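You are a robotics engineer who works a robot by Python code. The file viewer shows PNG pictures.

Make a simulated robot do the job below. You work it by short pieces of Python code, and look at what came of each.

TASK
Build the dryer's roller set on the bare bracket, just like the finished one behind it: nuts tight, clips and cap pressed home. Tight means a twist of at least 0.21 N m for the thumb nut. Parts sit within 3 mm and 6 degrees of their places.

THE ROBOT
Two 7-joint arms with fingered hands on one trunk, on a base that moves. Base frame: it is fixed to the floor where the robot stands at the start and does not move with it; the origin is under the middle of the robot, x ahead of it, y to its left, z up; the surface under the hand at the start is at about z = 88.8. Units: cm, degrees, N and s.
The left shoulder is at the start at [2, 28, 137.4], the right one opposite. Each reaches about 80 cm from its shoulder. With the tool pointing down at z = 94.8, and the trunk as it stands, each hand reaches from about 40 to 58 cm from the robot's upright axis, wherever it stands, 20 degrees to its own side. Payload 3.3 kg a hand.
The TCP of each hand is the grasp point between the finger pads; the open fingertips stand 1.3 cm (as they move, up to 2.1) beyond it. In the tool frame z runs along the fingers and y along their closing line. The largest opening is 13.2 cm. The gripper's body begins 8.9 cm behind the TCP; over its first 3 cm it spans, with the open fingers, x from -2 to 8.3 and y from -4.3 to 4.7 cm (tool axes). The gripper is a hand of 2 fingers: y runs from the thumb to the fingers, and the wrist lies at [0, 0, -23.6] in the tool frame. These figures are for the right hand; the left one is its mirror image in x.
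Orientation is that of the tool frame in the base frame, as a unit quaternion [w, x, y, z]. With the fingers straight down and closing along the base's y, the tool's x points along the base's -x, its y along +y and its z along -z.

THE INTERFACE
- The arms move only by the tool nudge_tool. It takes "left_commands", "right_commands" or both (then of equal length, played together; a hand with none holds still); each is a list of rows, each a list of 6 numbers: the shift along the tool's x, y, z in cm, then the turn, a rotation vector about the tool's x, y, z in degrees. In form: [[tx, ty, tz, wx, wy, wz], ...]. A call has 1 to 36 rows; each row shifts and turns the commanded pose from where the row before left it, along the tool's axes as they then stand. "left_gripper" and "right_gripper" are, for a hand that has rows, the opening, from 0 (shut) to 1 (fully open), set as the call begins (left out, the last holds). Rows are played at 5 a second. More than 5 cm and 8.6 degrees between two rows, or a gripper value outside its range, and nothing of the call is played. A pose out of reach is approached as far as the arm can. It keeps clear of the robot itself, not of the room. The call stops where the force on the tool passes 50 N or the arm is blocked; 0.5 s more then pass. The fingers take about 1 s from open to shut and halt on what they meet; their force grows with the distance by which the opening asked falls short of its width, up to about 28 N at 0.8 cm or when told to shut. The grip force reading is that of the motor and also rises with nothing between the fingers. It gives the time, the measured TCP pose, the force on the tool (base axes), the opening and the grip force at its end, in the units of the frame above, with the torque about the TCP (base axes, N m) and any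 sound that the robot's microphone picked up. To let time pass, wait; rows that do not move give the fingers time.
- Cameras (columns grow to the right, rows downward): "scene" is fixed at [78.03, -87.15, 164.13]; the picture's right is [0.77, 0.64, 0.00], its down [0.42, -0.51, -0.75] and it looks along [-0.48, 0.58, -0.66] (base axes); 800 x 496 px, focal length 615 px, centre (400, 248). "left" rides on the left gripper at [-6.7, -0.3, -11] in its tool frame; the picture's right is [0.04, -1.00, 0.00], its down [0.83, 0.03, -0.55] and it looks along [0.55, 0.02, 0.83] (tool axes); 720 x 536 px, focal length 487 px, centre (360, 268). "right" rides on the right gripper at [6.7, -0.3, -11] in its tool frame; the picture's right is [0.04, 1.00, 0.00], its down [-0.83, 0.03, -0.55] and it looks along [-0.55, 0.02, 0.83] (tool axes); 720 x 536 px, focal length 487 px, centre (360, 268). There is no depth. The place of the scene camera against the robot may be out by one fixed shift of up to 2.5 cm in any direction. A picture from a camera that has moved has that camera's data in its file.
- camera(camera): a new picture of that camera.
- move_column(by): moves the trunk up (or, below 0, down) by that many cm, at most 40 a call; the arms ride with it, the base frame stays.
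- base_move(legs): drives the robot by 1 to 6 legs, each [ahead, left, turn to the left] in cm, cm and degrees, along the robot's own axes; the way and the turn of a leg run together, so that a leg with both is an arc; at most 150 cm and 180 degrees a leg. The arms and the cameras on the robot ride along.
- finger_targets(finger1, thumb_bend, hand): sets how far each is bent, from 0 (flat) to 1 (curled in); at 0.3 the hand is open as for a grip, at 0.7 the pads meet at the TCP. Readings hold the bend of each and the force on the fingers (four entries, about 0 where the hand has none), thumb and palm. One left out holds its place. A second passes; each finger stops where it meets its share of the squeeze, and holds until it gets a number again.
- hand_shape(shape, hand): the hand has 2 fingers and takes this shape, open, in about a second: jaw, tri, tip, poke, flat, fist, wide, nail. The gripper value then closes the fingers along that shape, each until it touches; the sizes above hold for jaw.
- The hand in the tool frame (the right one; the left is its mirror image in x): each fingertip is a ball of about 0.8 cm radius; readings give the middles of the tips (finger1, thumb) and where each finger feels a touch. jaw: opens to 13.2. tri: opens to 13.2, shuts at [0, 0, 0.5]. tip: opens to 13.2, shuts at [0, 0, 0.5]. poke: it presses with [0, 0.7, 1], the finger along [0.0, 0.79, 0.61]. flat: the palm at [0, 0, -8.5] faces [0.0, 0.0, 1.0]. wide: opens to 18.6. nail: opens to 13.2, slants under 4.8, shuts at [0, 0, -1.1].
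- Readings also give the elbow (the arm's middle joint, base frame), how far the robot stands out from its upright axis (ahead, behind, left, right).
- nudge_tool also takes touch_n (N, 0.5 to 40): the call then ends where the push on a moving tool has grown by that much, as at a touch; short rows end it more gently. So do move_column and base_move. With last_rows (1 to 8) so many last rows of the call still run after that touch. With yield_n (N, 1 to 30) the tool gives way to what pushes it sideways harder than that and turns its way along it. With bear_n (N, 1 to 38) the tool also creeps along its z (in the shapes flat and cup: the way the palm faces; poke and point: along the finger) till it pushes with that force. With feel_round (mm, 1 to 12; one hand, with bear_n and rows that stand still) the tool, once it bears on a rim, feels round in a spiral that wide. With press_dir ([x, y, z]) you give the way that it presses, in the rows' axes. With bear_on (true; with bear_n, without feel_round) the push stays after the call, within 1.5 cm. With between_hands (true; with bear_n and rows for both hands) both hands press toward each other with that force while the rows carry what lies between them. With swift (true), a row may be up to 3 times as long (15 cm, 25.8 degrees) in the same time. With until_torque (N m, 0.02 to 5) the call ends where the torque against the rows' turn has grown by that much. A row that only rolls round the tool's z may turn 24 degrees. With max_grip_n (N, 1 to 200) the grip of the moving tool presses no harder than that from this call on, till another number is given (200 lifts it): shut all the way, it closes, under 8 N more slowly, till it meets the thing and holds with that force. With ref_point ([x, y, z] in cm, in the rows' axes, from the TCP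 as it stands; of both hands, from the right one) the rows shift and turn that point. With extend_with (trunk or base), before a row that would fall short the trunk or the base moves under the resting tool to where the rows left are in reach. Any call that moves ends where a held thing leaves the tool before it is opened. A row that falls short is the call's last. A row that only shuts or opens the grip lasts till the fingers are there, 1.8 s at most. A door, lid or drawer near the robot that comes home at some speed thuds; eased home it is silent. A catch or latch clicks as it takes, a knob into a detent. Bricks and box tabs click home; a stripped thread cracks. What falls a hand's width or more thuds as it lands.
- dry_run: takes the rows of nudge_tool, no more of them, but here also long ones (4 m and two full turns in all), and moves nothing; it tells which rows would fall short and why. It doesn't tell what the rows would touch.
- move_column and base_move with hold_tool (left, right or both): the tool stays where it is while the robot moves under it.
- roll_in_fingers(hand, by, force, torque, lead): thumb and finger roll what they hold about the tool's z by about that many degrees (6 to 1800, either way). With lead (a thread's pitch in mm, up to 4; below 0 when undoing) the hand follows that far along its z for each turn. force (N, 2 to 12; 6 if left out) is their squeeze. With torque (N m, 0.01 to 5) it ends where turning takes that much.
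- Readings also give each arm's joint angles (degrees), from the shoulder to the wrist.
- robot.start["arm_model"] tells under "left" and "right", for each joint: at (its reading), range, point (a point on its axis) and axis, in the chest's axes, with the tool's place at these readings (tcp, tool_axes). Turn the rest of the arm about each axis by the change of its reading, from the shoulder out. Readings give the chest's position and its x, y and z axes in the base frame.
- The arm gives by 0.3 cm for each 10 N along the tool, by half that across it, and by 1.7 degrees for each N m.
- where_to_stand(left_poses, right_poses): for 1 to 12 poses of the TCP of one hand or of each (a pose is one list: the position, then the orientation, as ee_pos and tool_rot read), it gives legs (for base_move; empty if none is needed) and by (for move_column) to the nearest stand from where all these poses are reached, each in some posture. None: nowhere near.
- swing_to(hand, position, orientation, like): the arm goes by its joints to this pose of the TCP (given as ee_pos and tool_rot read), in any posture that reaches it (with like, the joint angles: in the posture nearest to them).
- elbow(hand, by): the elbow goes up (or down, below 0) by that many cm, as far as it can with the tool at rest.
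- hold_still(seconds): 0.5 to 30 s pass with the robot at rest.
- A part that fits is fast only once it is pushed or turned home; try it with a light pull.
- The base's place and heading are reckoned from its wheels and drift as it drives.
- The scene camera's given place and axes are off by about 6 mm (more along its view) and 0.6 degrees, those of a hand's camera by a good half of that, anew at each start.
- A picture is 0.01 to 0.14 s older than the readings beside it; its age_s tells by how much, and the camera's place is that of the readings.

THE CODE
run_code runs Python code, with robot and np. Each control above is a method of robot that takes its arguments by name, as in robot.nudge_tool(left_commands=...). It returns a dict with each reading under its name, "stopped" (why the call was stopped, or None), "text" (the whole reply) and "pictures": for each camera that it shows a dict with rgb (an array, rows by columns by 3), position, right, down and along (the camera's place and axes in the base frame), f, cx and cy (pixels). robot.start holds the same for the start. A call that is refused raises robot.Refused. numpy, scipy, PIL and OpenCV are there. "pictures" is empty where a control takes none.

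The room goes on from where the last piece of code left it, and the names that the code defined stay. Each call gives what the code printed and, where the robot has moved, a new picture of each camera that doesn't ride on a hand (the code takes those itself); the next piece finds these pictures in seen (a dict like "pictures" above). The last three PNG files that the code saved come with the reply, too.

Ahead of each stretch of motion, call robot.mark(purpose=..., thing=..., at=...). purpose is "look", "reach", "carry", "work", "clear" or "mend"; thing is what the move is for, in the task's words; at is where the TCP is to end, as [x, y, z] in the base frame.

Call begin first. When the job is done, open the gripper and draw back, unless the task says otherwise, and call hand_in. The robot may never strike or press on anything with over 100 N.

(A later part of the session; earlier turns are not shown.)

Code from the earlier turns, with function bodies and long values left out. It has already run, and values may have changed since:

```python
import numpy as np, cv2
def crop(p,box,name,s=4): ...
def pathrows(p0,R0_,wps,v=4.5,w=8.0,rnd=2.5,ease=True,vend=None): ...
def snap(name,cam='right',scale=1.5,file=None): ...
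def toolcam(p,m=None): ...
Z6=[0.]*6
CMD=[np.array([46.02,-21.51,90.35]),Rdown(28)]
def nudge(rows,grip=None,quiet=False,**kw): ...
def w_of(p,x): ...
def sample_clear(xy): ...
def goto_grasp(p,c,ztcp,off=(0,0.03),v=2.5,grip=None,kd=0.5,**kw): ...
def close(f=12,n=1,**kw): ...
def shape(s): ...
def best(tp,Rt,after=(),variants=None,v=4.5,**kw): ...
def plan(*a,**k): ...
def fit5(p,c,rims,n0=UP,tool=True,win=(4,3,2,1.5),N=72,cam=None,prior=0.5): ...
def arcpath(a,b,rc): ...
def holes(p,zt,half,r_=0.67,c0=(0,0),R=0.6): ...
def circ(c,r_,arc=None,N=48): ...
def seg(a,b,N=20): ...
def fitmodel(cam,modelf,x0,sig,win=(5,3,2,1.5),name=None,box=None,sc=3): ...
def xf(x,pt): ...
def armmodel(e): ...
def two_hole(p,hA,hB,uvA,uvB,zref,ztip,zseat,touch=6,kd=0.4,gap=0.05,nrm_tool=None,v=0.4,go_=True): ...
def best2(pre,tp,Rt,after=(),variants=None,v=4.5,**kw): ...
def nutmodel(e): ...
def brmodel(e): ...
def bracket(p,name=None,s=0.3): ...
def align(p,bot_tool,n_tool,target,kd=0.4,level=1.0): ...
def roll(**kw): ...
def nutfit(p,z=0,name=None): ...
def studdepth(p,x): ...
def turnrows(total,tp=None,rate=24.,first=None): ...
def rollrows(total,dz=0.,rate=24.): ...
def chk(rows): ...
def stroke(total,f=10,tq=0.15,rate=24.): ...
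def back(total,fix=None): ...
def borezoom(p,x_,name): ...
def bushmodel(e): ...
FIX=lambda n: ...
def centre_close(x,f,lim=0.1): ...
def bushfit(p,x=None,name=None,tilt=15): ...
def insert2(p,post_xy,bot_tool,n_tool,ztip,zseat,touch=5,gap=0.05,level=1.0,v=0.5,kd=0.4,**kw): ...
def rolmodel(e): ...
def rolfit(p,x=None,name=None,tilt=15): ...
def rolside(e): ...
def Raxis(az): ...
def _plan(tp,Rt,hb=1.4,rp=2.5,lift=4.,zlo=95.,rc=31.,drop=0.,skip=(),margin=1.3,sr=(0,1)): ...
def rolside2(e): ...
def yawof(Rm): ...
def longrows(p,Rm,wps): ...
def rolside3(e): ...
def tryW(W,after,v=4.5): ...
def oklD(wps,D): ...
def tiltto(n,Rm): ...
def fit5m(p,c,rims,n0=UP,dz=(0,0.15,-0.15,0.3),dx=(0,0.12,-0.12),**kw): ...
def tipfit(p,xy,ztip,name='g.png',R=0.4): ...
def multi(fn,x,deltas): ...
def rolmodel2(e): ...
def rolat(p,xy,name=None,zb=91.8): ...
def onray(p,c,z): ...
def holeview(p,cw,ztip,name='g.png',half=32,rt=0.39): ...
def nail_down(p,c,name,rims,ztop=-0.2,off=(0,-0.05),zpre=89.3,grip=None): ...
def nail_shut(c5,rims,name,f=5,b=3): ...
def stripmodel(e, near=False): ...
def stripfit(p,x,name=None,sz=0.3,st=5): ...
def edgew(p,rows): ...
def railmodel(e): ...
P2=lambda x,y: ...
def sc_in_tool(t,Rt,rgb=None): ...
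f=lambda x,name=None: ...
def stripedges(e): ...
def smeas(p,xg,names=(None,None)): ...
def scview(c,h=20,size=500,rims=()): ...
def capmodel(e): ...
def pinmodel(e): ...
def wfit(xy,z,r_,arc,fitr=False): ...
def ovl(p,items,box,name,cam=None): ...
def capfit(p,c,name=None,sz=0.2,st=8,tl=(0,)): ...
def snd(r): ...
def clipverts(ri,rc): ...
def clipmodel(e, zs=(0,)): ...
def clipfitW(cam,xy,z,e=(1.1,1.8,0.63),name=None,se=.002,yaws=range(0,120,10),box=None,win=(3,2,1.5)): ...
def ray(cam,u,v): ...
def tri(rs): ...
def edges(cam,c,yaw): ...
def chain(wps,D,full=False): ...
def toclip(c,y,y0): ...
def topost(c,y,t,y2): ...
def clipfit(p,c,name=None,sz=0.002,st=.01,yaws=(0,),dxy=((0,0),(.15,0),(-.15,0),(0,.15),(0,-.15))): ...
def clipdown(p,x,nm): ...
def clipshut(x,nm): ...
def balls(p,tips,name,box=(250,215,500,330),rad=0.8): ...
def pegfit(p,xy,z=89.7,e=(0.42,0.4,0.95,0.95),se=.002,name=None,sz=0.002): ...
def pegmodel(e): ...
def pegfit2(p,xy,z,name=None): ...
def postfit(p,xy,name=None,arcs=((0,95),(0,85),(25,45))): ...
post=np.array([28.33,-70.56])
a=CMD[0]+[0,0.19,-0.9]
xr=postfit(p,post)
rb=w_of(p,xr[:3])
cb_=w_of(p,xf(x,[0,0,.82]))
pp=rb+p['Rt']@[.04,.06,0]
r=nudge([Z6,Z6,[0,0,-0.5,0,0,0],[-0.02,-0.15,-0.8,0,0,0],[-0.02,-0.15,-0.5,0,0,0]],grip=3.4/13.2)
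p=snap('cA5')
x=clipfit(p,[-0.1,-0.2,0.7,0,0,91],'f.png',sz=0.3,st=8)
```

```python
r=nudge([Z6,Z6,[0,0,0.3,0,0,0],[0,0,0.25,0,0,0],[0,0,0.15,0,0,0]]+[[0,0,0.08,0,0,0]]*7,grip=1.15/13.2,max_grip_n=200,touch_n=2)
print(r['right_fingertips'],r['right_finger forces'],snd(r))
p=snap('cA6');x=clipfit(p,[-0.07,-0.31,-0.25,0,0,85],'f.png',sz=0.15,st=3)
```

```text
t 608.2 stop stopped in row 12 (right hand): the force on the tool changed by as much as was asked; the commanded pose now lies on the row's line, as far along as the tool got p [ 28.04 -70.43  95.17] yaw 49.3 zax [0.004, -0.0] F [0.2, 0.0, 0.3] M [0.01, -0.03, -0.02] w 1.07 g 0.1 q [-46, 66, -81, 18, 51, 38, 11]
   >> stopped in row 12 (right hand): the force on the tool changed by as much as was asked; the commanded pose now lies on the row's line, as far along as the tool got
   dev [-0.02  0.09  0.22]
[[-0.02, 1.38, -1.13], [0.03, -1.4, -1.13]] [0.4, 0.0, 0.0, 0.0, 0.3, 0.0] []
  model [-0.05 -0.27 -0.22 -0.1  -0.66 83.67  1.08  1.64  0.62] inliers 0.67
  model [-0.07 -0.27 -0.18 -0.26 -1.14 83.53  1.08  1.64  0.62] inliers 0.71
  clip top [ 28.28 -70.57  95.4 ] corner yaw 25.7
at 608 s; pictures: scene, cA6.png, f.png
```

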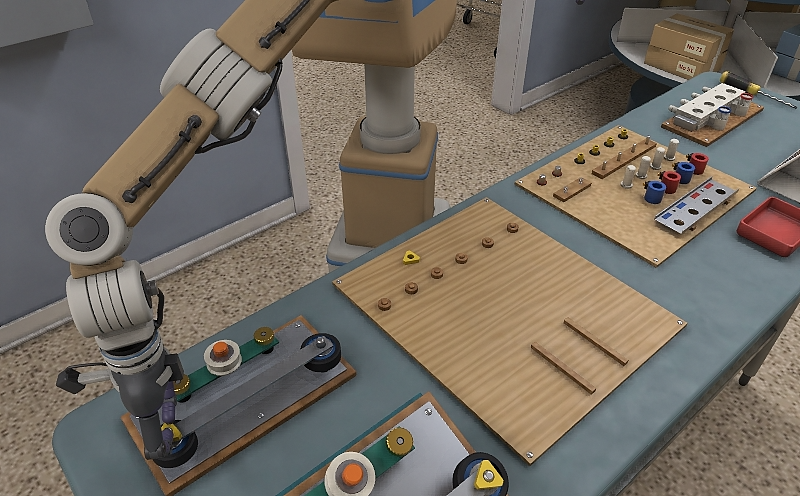

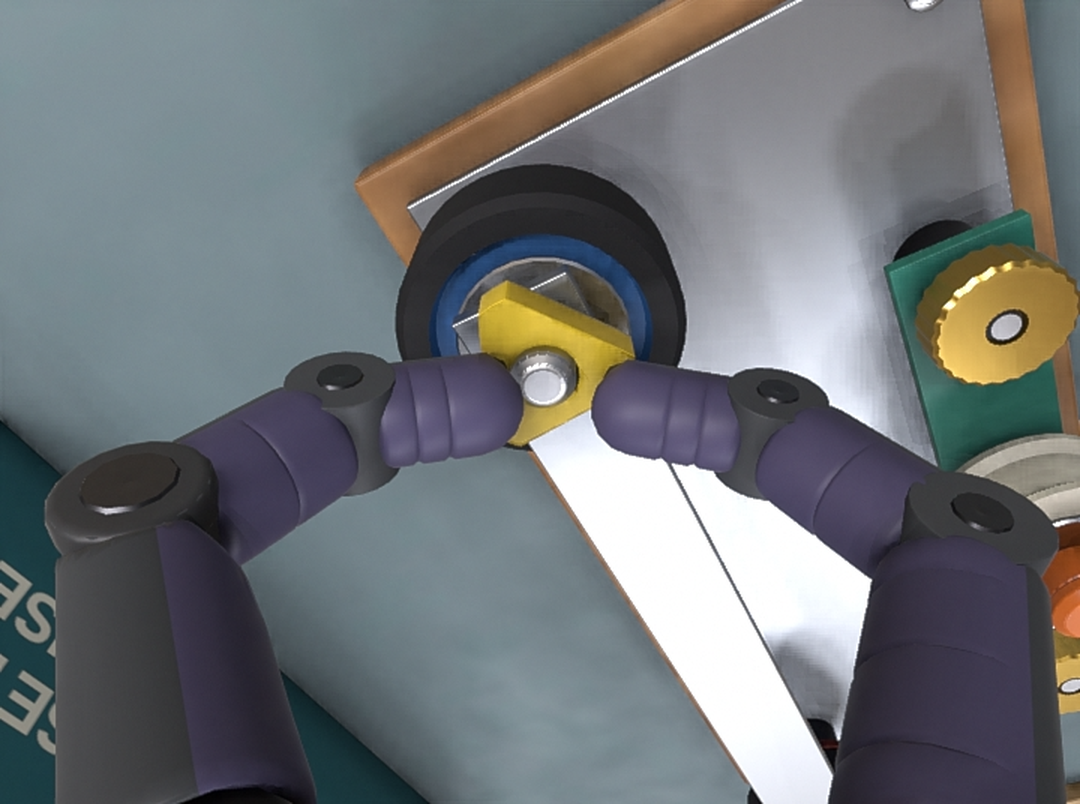

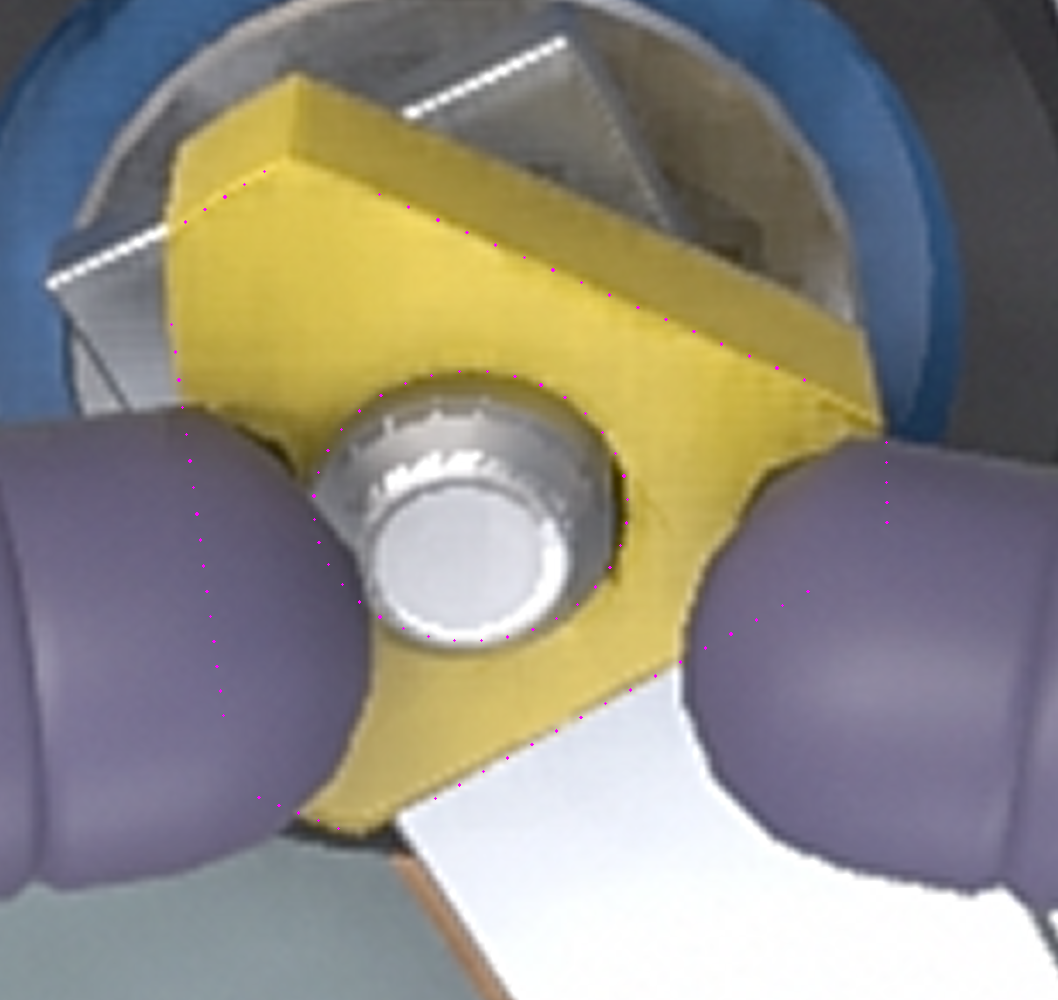

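```python
r=nudge([[0,-0.06,0,0,0,0],[0,-0.04,0,0,0,1.5],[0,0,0,0,0,3],[0,0,0,0,0,2.7]],bear_n=3,ref_point=[0,-0.2,0])
print(r['right_fingertips'],r['right_finger forces'],snd(r))
p=snap('cA7');x=clipfit(p,[-0.07,-0.2,-0.25,0,0,84],'f.png',sz=0.1,st=1,yaws=(0,-4,-7))
```

```text
t 609.4 stop None p [ 28.1  -70.44  95.17] yaw 42.3 zax [0.0, 0.0] F [-0.9, -0.1, 2.5] M [-0.01, 0.03, 0.01] w 1.11 g 0.1 q [-47, 67, -79, 20, 49, 39, 16]
   dev [-0.02  0.06 -0.  ]
[[-0.02, 1.38, -1.13], [0.05, -1.42, -1.18]] [1.5, 0.0, 0.1, 0.0, 1.5, 0.0] []
  model [-0.03 -0.23 -0.25 -0.27 -0.3  78.56  1.08  1.64  0.62] inliers 0.69
  model [-0.03 -0.24 -0.27 -0.42 -0.54 78.57  1.08  1.64  0.62] inliers 0.69
  clip top [ 28.28 -70.59  95.42] corner yaw 23.8
at 609 s; pictures: scene, cA7.png, f.png
```

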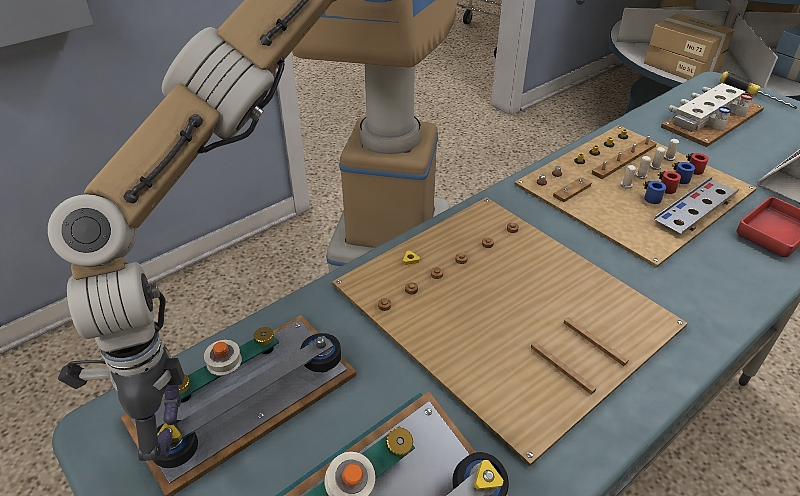

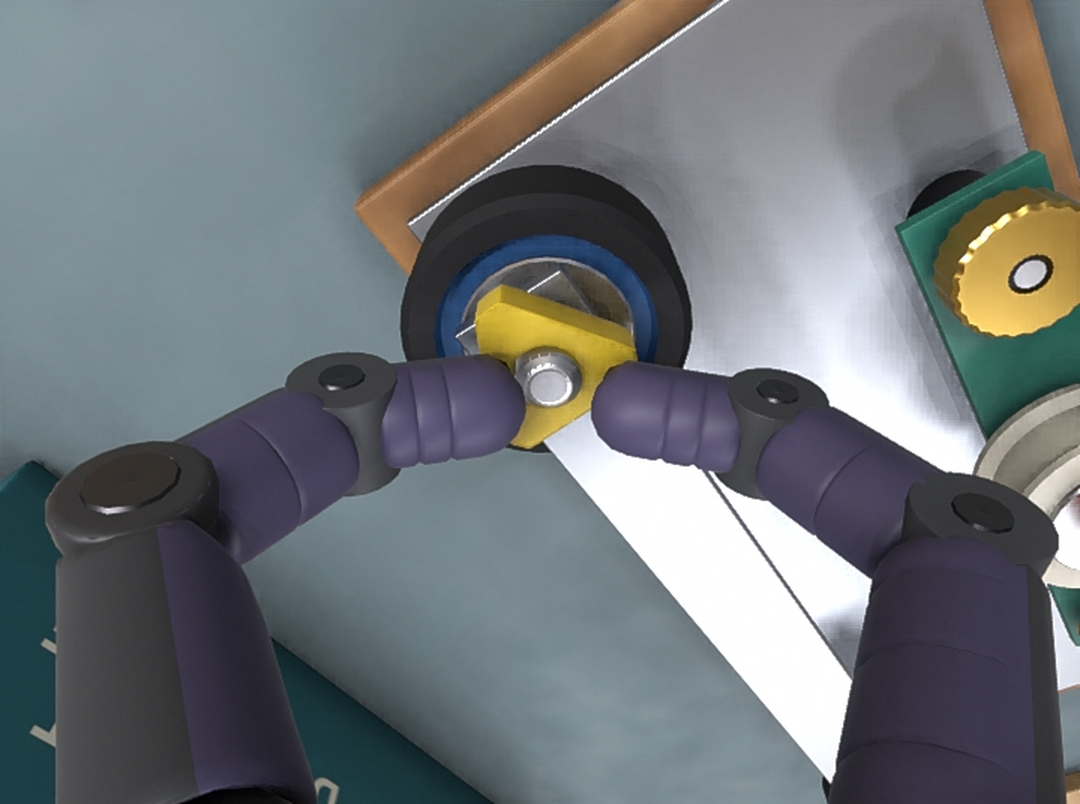

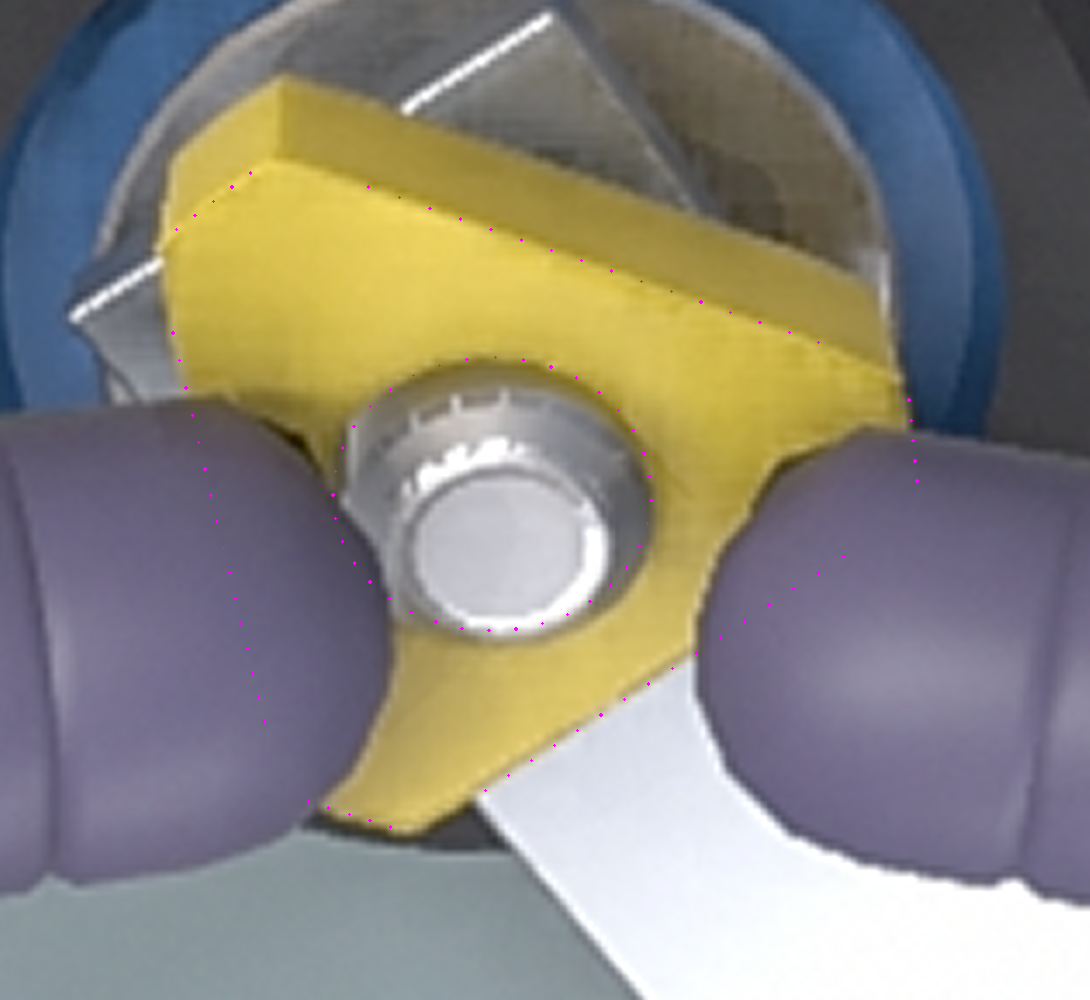

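```python
r=nudge([[0,0,0,0,0,3],[0,0,0,0,0,3],[0,0,0,0,0,3]],bear_n=4.5,ref_point=[0,-0.2,0])
print(r['right_fingertips'],r['right_finger forces'],snd(r))
p=snap('cA8',scale=0);x=clipfit(p,[-0.05,-0.22,-0.25,0,0,78],'f.png',sz=0.1,st=1,yaws=(0,-4,-8))
```

```text
t 610.3 stop None p [ 28.12 -70.43  95.17] yaw 33.1 zax [0.0, -0.008] F [0.1, -1.1, 4.3] M [0.04, -0.02, 0.0] w 1.21 g 0.1 q [-46, 69, -80, 24, 48, 36, 24]
   dev [0.02 0.01 0.  ]
[[-0.02, 1.38, -1.13], [0.05, -1.42, -1.18]] [1.9, 0.0, 0.1, 0.1, 1.9, 0.0] []
  model [-0.01 -0.26 -0.27 -0.39 -0.38 70.34  1.08  1.64  0.62] inliers 0.79
  model [-0.01 -0.26 -0.28 -0.54 -0.57 70.34  1.08  1.64  0.62] inliers 0.77
  clip top [ 28.28 -70.64  95.45] corner yaw 22.8
at 610 s; pictures: scene, f.png
```

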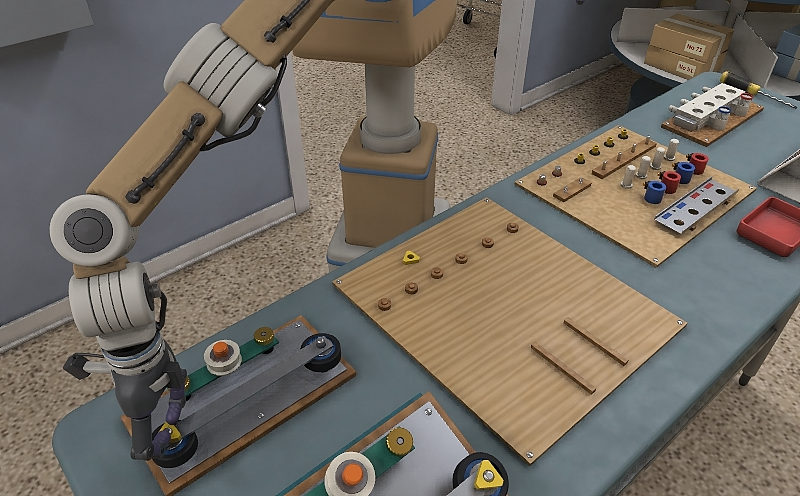

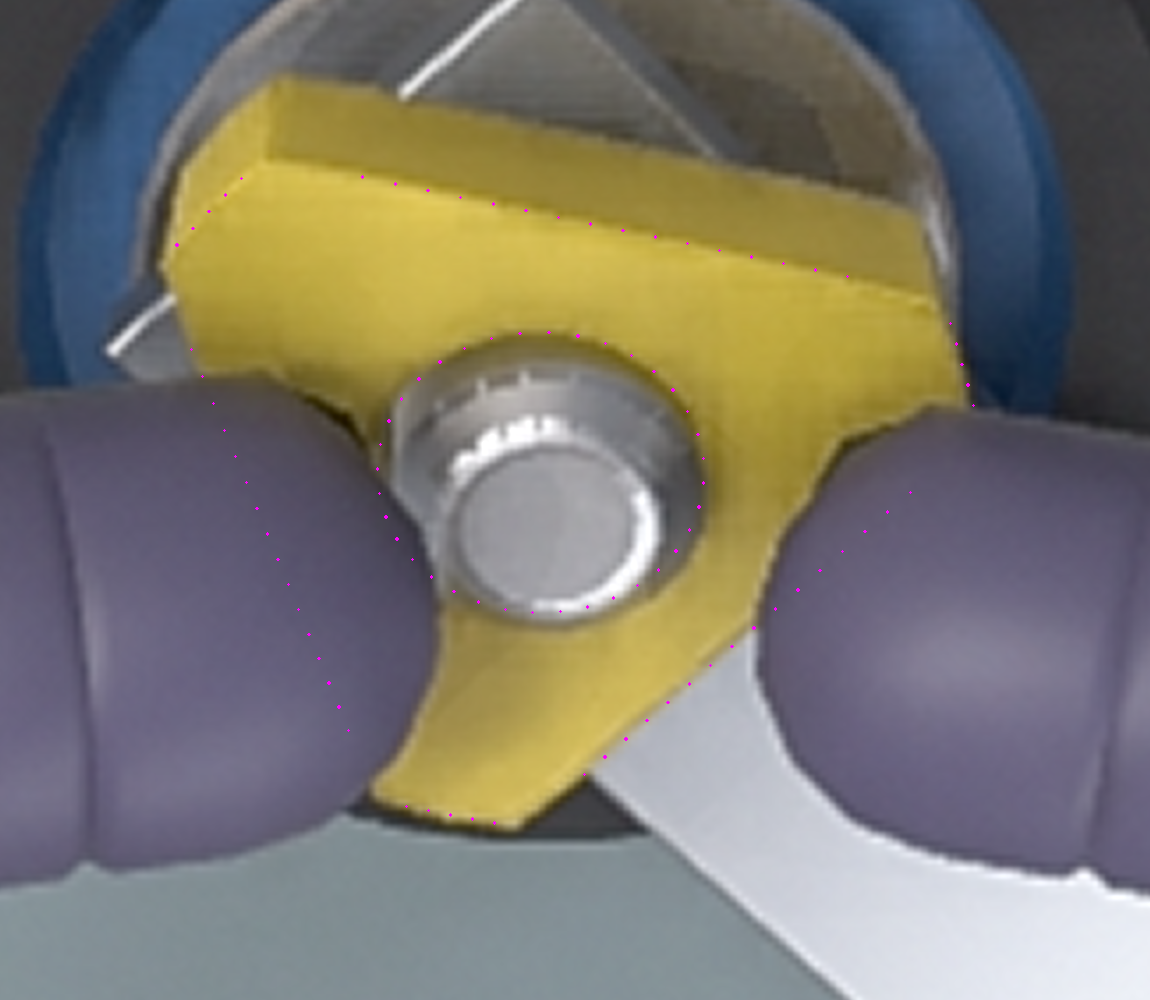

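```python
r=nudge([Z6]*6,bear_n=25)
print(r['right_fingertips'],r['right_finger forces'],snd(r))
p=snap('cA9');x=clipfit(p,x,'f.png',sz=0.2,st=2,yaws=(0,-4,4))
```

```text
t 611.9 stop None p [ 28.25 -70.61  94.84] yaw 33.2 zax [-0.0, -0.013] F [-0.4, -2.4, 22.1] M [0.04, 0.06, 0.02] w 1.49 g 12.4 q [-45, 66, -75, 20, 44, 41, 20]
   dev [ 0.13 -0.18 -0.33]
[[-0.03, 1.23, -1.6], [0.01, -1.2, -1.53]] [22.6, 0.1, 0.1, 0.0, 20.9, 0.1] []
  model [ 0.14 -0.23 -0.15 -0.09 -0.07 70.79  1.08  1.64  0.62] inliers 0.56
  model [ 0.12 -0.23 -0.11 -0.05 -0.24 70.65  1.08  1.64  0.62] inliers 0.52
  clip top [ 28.26 -70.88  95.  ] corner yaw 22.4
at 612 s; pictures: scene, cA9.png, f.png
```

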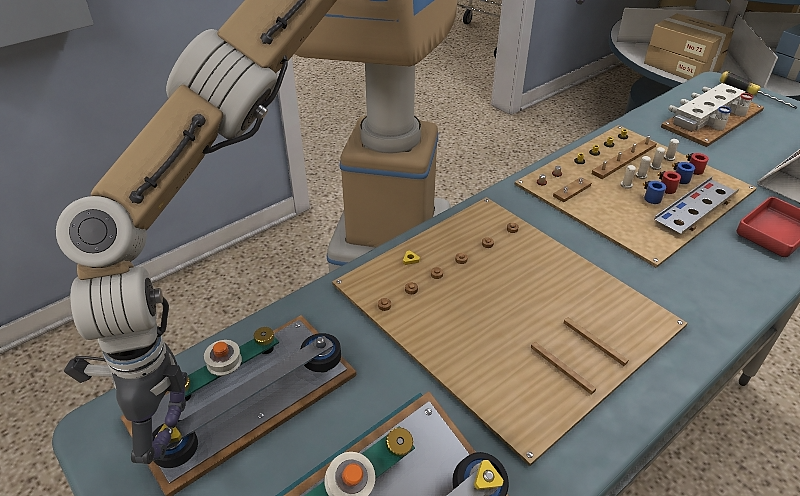

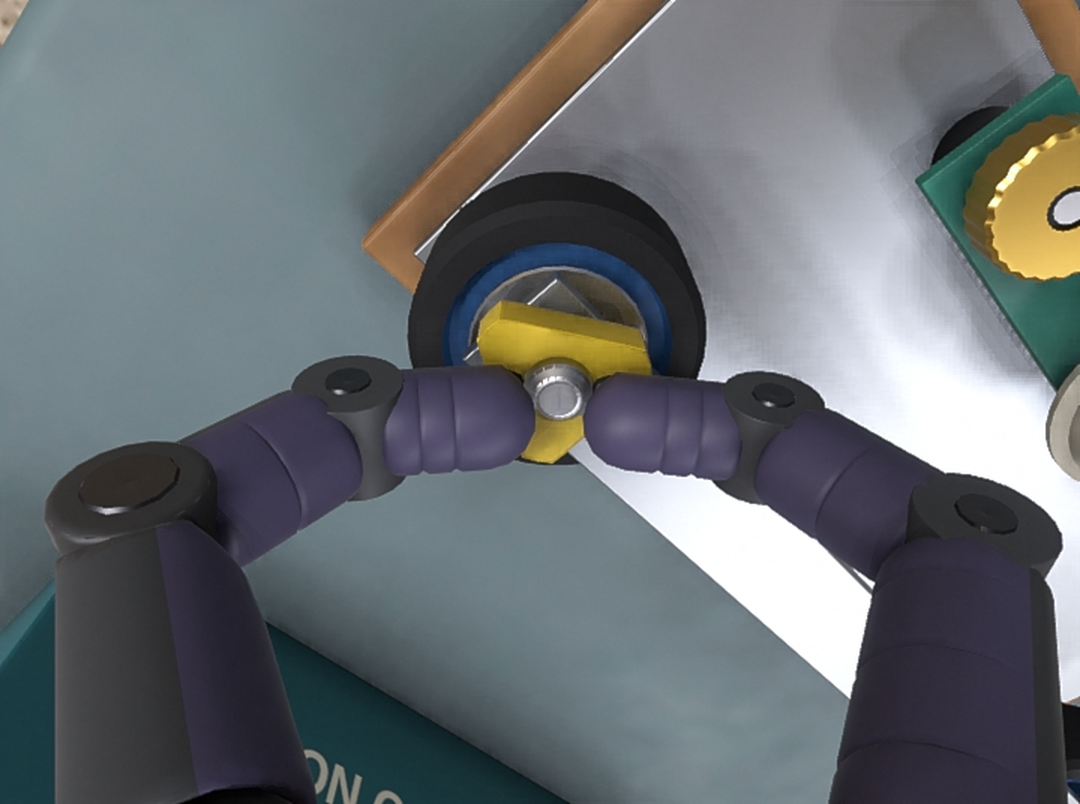

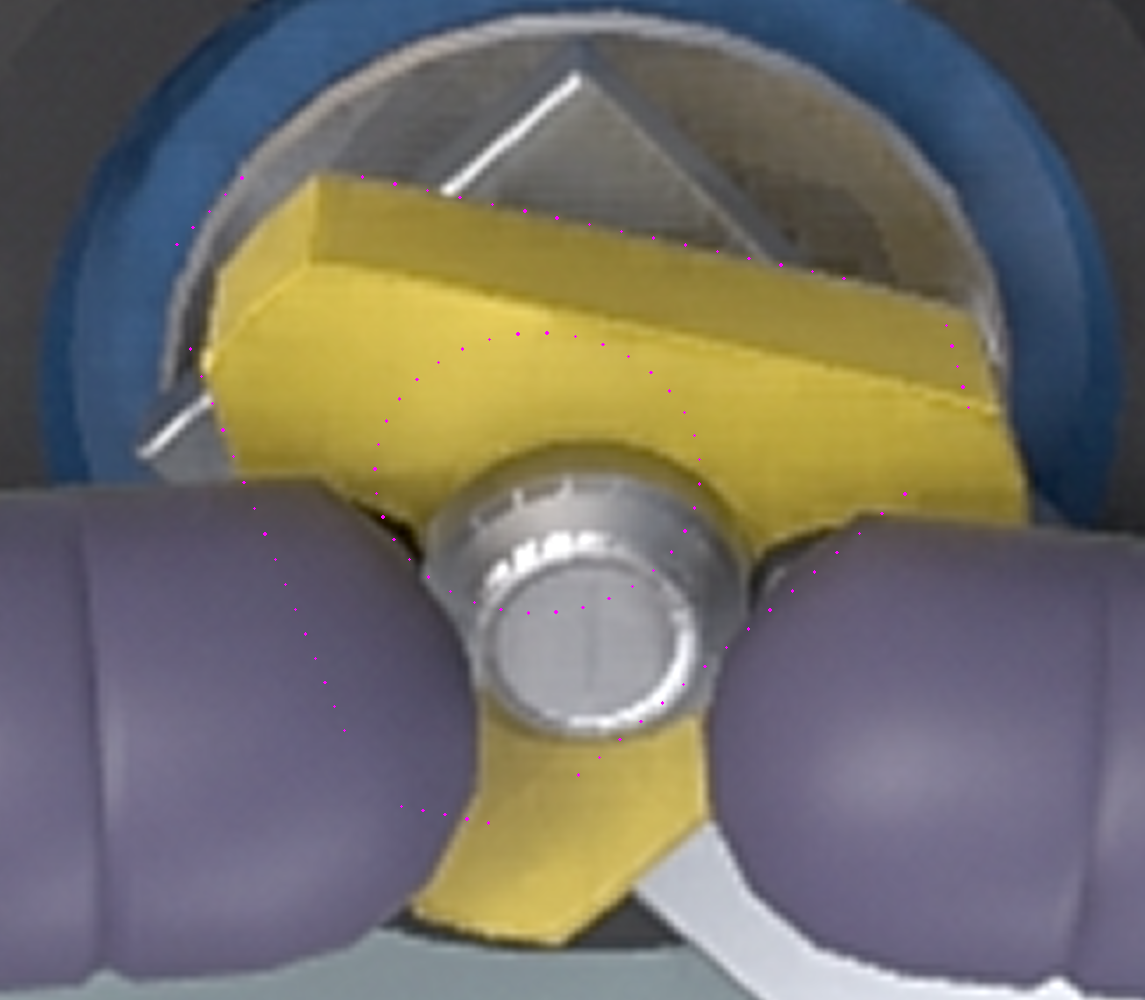

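```python
r=nudge([[0,0,-0.6,0,0,0],[0,0,-0.6,0,0,3],[0.15,0,-0.3,0,0,4],[0.1,0,0,0,0,3]],grip=1.9/13.2)
print(r['right_fingertips'],r['right_finger forces'],snd(r))
p=snap('cA10');x=clipfit(p,[-0.3,-0.05,95.43*-1+p['tcp'][0][2],0,0,61],'f.png',sz=0.15,st=1,yaws=(0,-4,4))
```

```text
t 613.2 stop None p [ 27.95 -70.6   95.33] yaw 23.3 zax [0.0, -0.002] F [-0.8, 0.3, -0.4] M [0.01, 0.0, 0.0] w 1.74 g 0.0 q [-49, 69, -76, 25, 46, 37, 31]
   dev [-0.08  0.11 -1.01]
[[-0.04, 1.61, -1.12], [0.03, -1.86, -1.17]] [0.0, 0.0, 0.1, 0.1, 0.0, 0.0] []
  model [-0.26 -0.15 -0.2  -0.18 -0.57 61.32  1.08  1.64  0.62] inliers 0.80
  model [-0.25 -0.15 -0.22 -0.18 -0.74 61.27  1.08  1.64  0.62] inliers 0.79
  clip top [ 28.25 -70.64  95.53] corner yaw 21.9
at 613 s; pictures: scene, cA10.png, f.png
```

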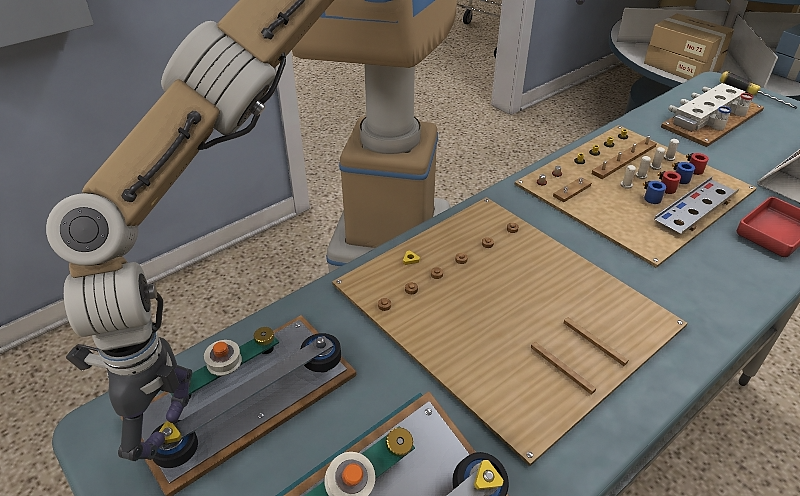

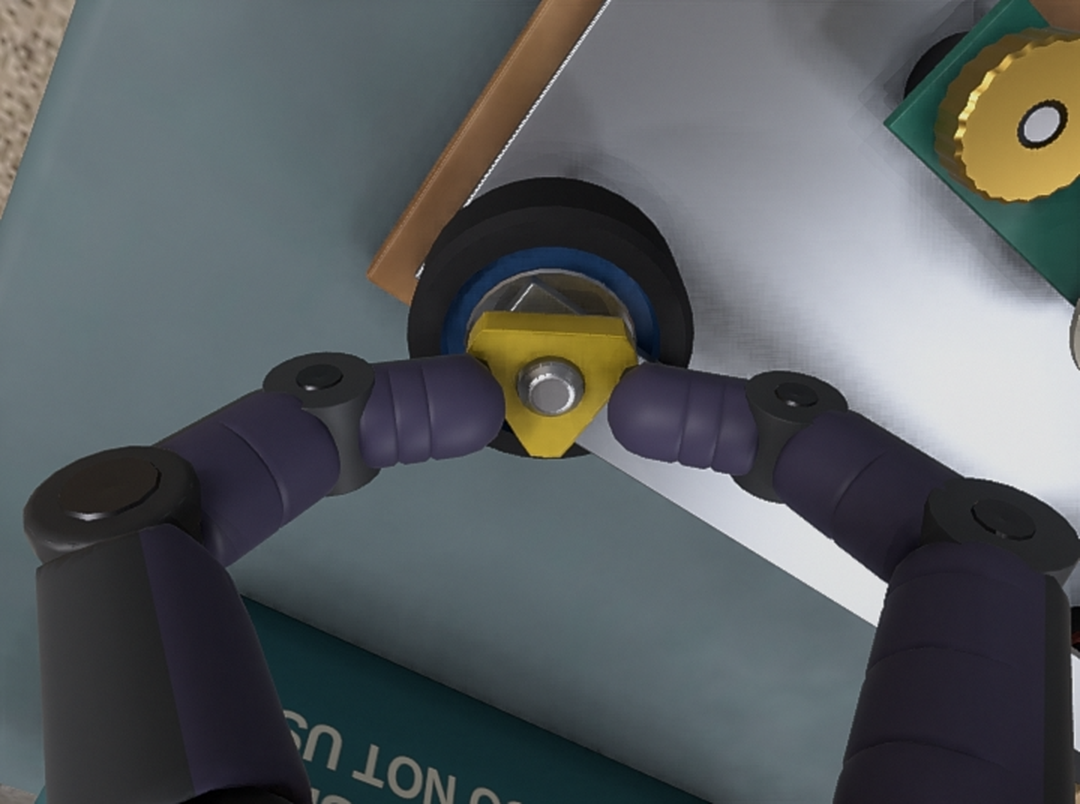

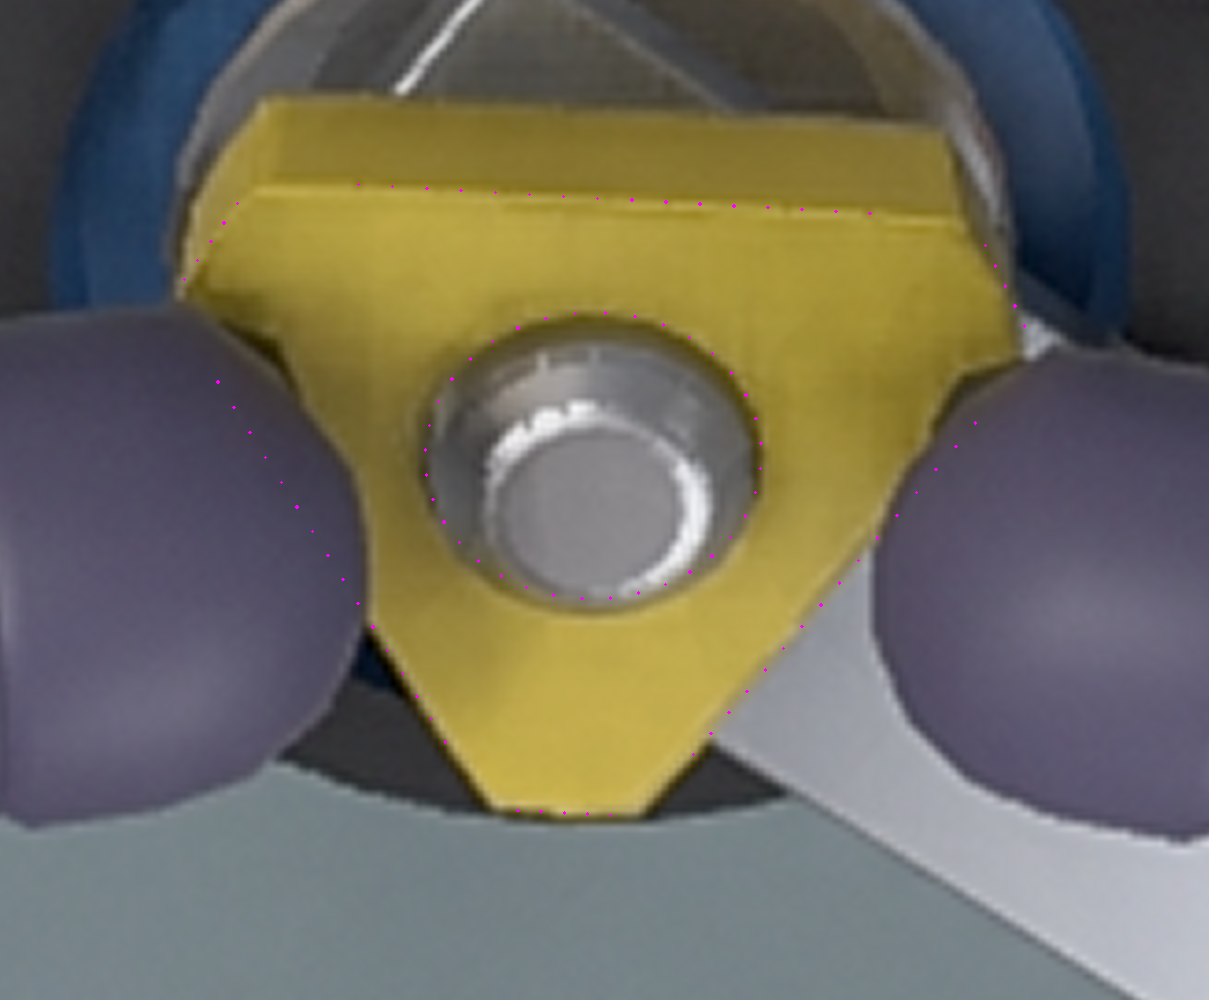

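```python
r=nudge([Z6]*6,bear_n=25)
print(r['right_fingertips'],r['right_finger forces'],r['right_mean force'],snd(r))
p=snap('cA11');crop(p,(290,190,450,330),'c.png',7)
```

```text
t 614.9 stop None p [ 28.06 -70.73  94.65] yaw 23.5 zax [0.002, -0.01] F [0.7, 1.5, 21.2] M [0.0, 0.04, -0.01] w 1.74 g 2.5 q [-46, 66, -71, 20, 41, 43, 27]
   dev [ 0.11 -0.13 -0.68]
[[-0.03, 1.13, -1.6], [0.0, -1.31, -1.64]] [14.1, 0.0, 0.0, 0.0, 12.2, 0.0] [-0.31, 0.32, 16.51] []
at 615 s; pictures: scene, cA11.png, c.png
```

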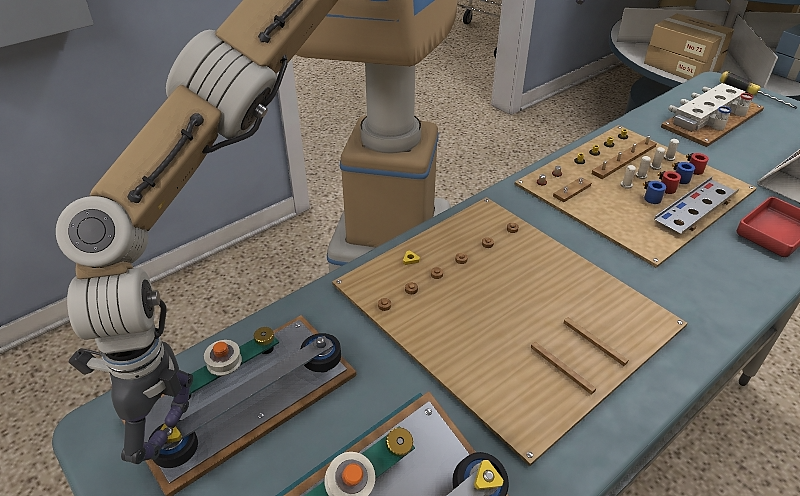

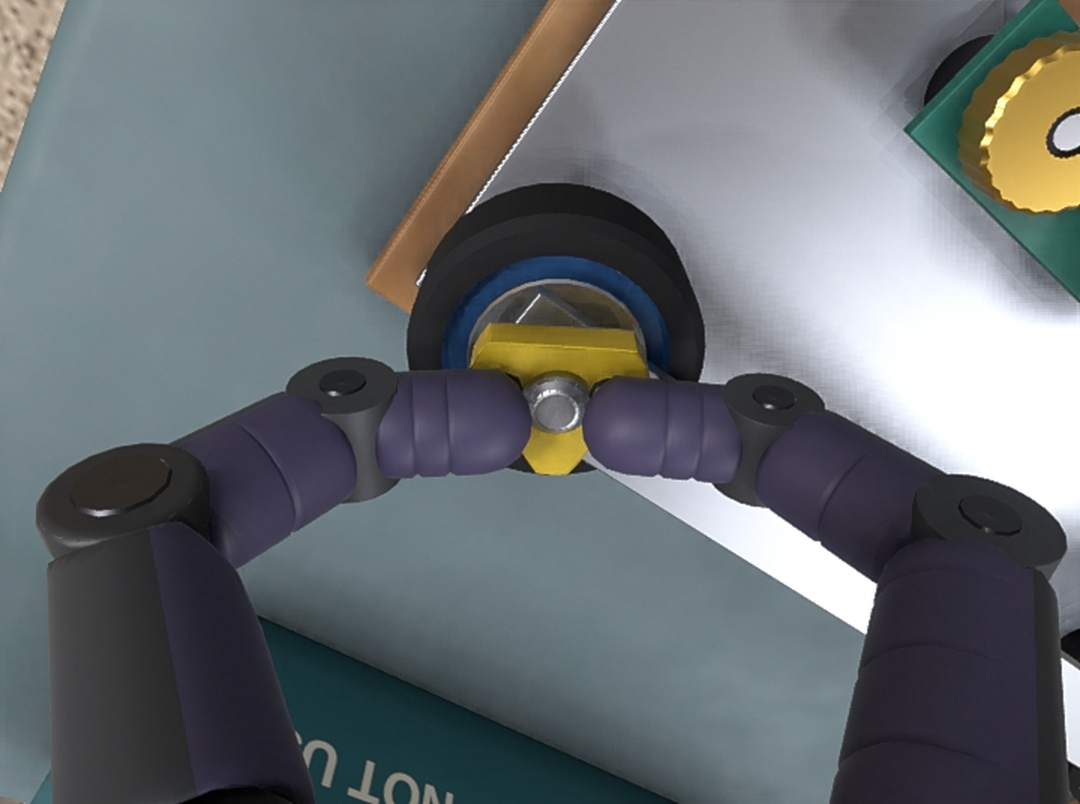

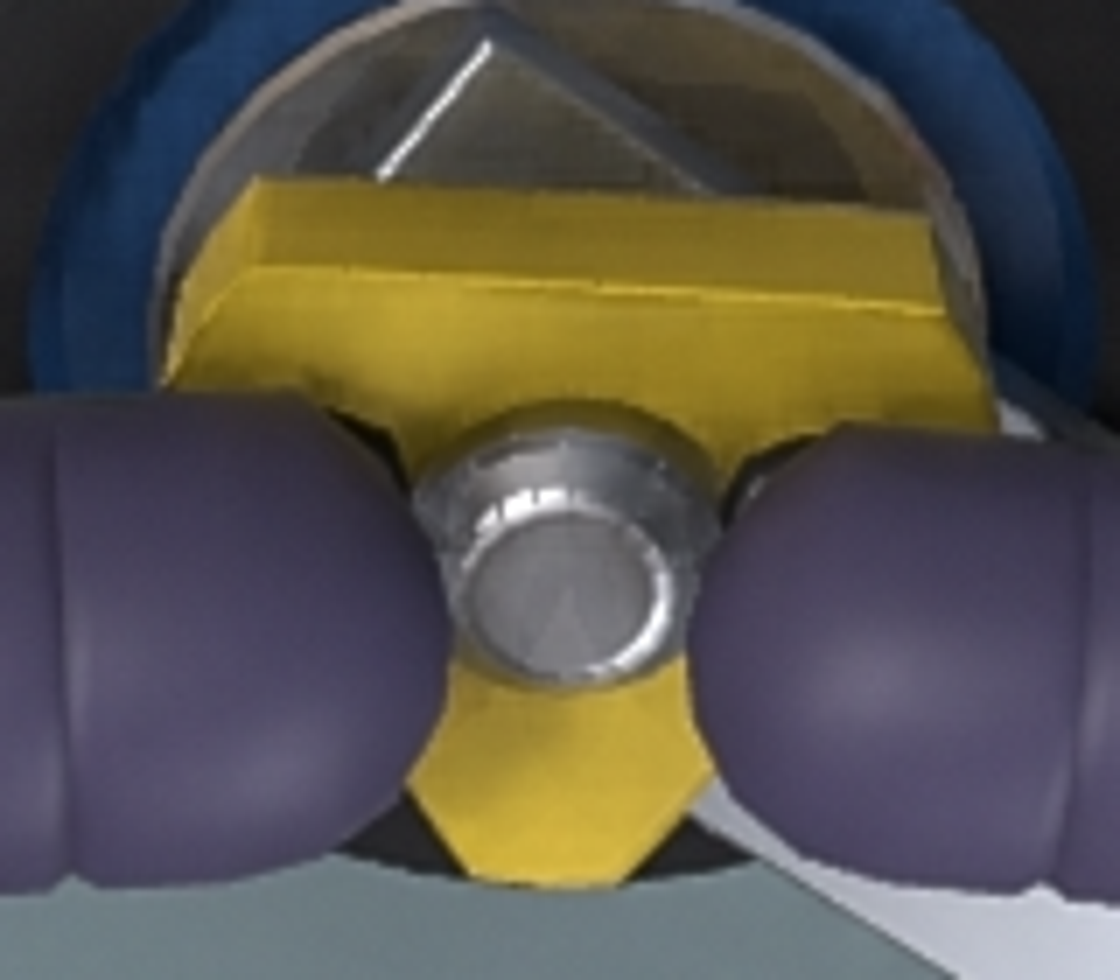

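```python
r=nudge([Z6]*7,bear_n=35)
print(r['right_fingertips'],r['right_finger forces'],r['right_mean force'],snd(r))
p=snap('cA12');crop(p,(290,190,450,330),'c.png',7)
```

```text
t 616.6 stop None p [ 27.95 -70.66  94.41] yaw 23.7 zax [-0.003, -0.013] F [-2.1, -0.4, 34.9] M [-0.02, 0.04, 0.01] w 2.04 g 5.8 q [-45, 65, -69, 18, 37, 46, 23]
   dev [-0.11  0.07 -0.24]
[[-0.03, 1.19, -1.74], [0.06, -1.28, -1.79]] [23.2, 0.1, 0.0, 0.1, 21.1, 0.0] [-0.28, 1.59, 31.71] []
at 617 s; pictures: scene, cA12.png, c.png
```

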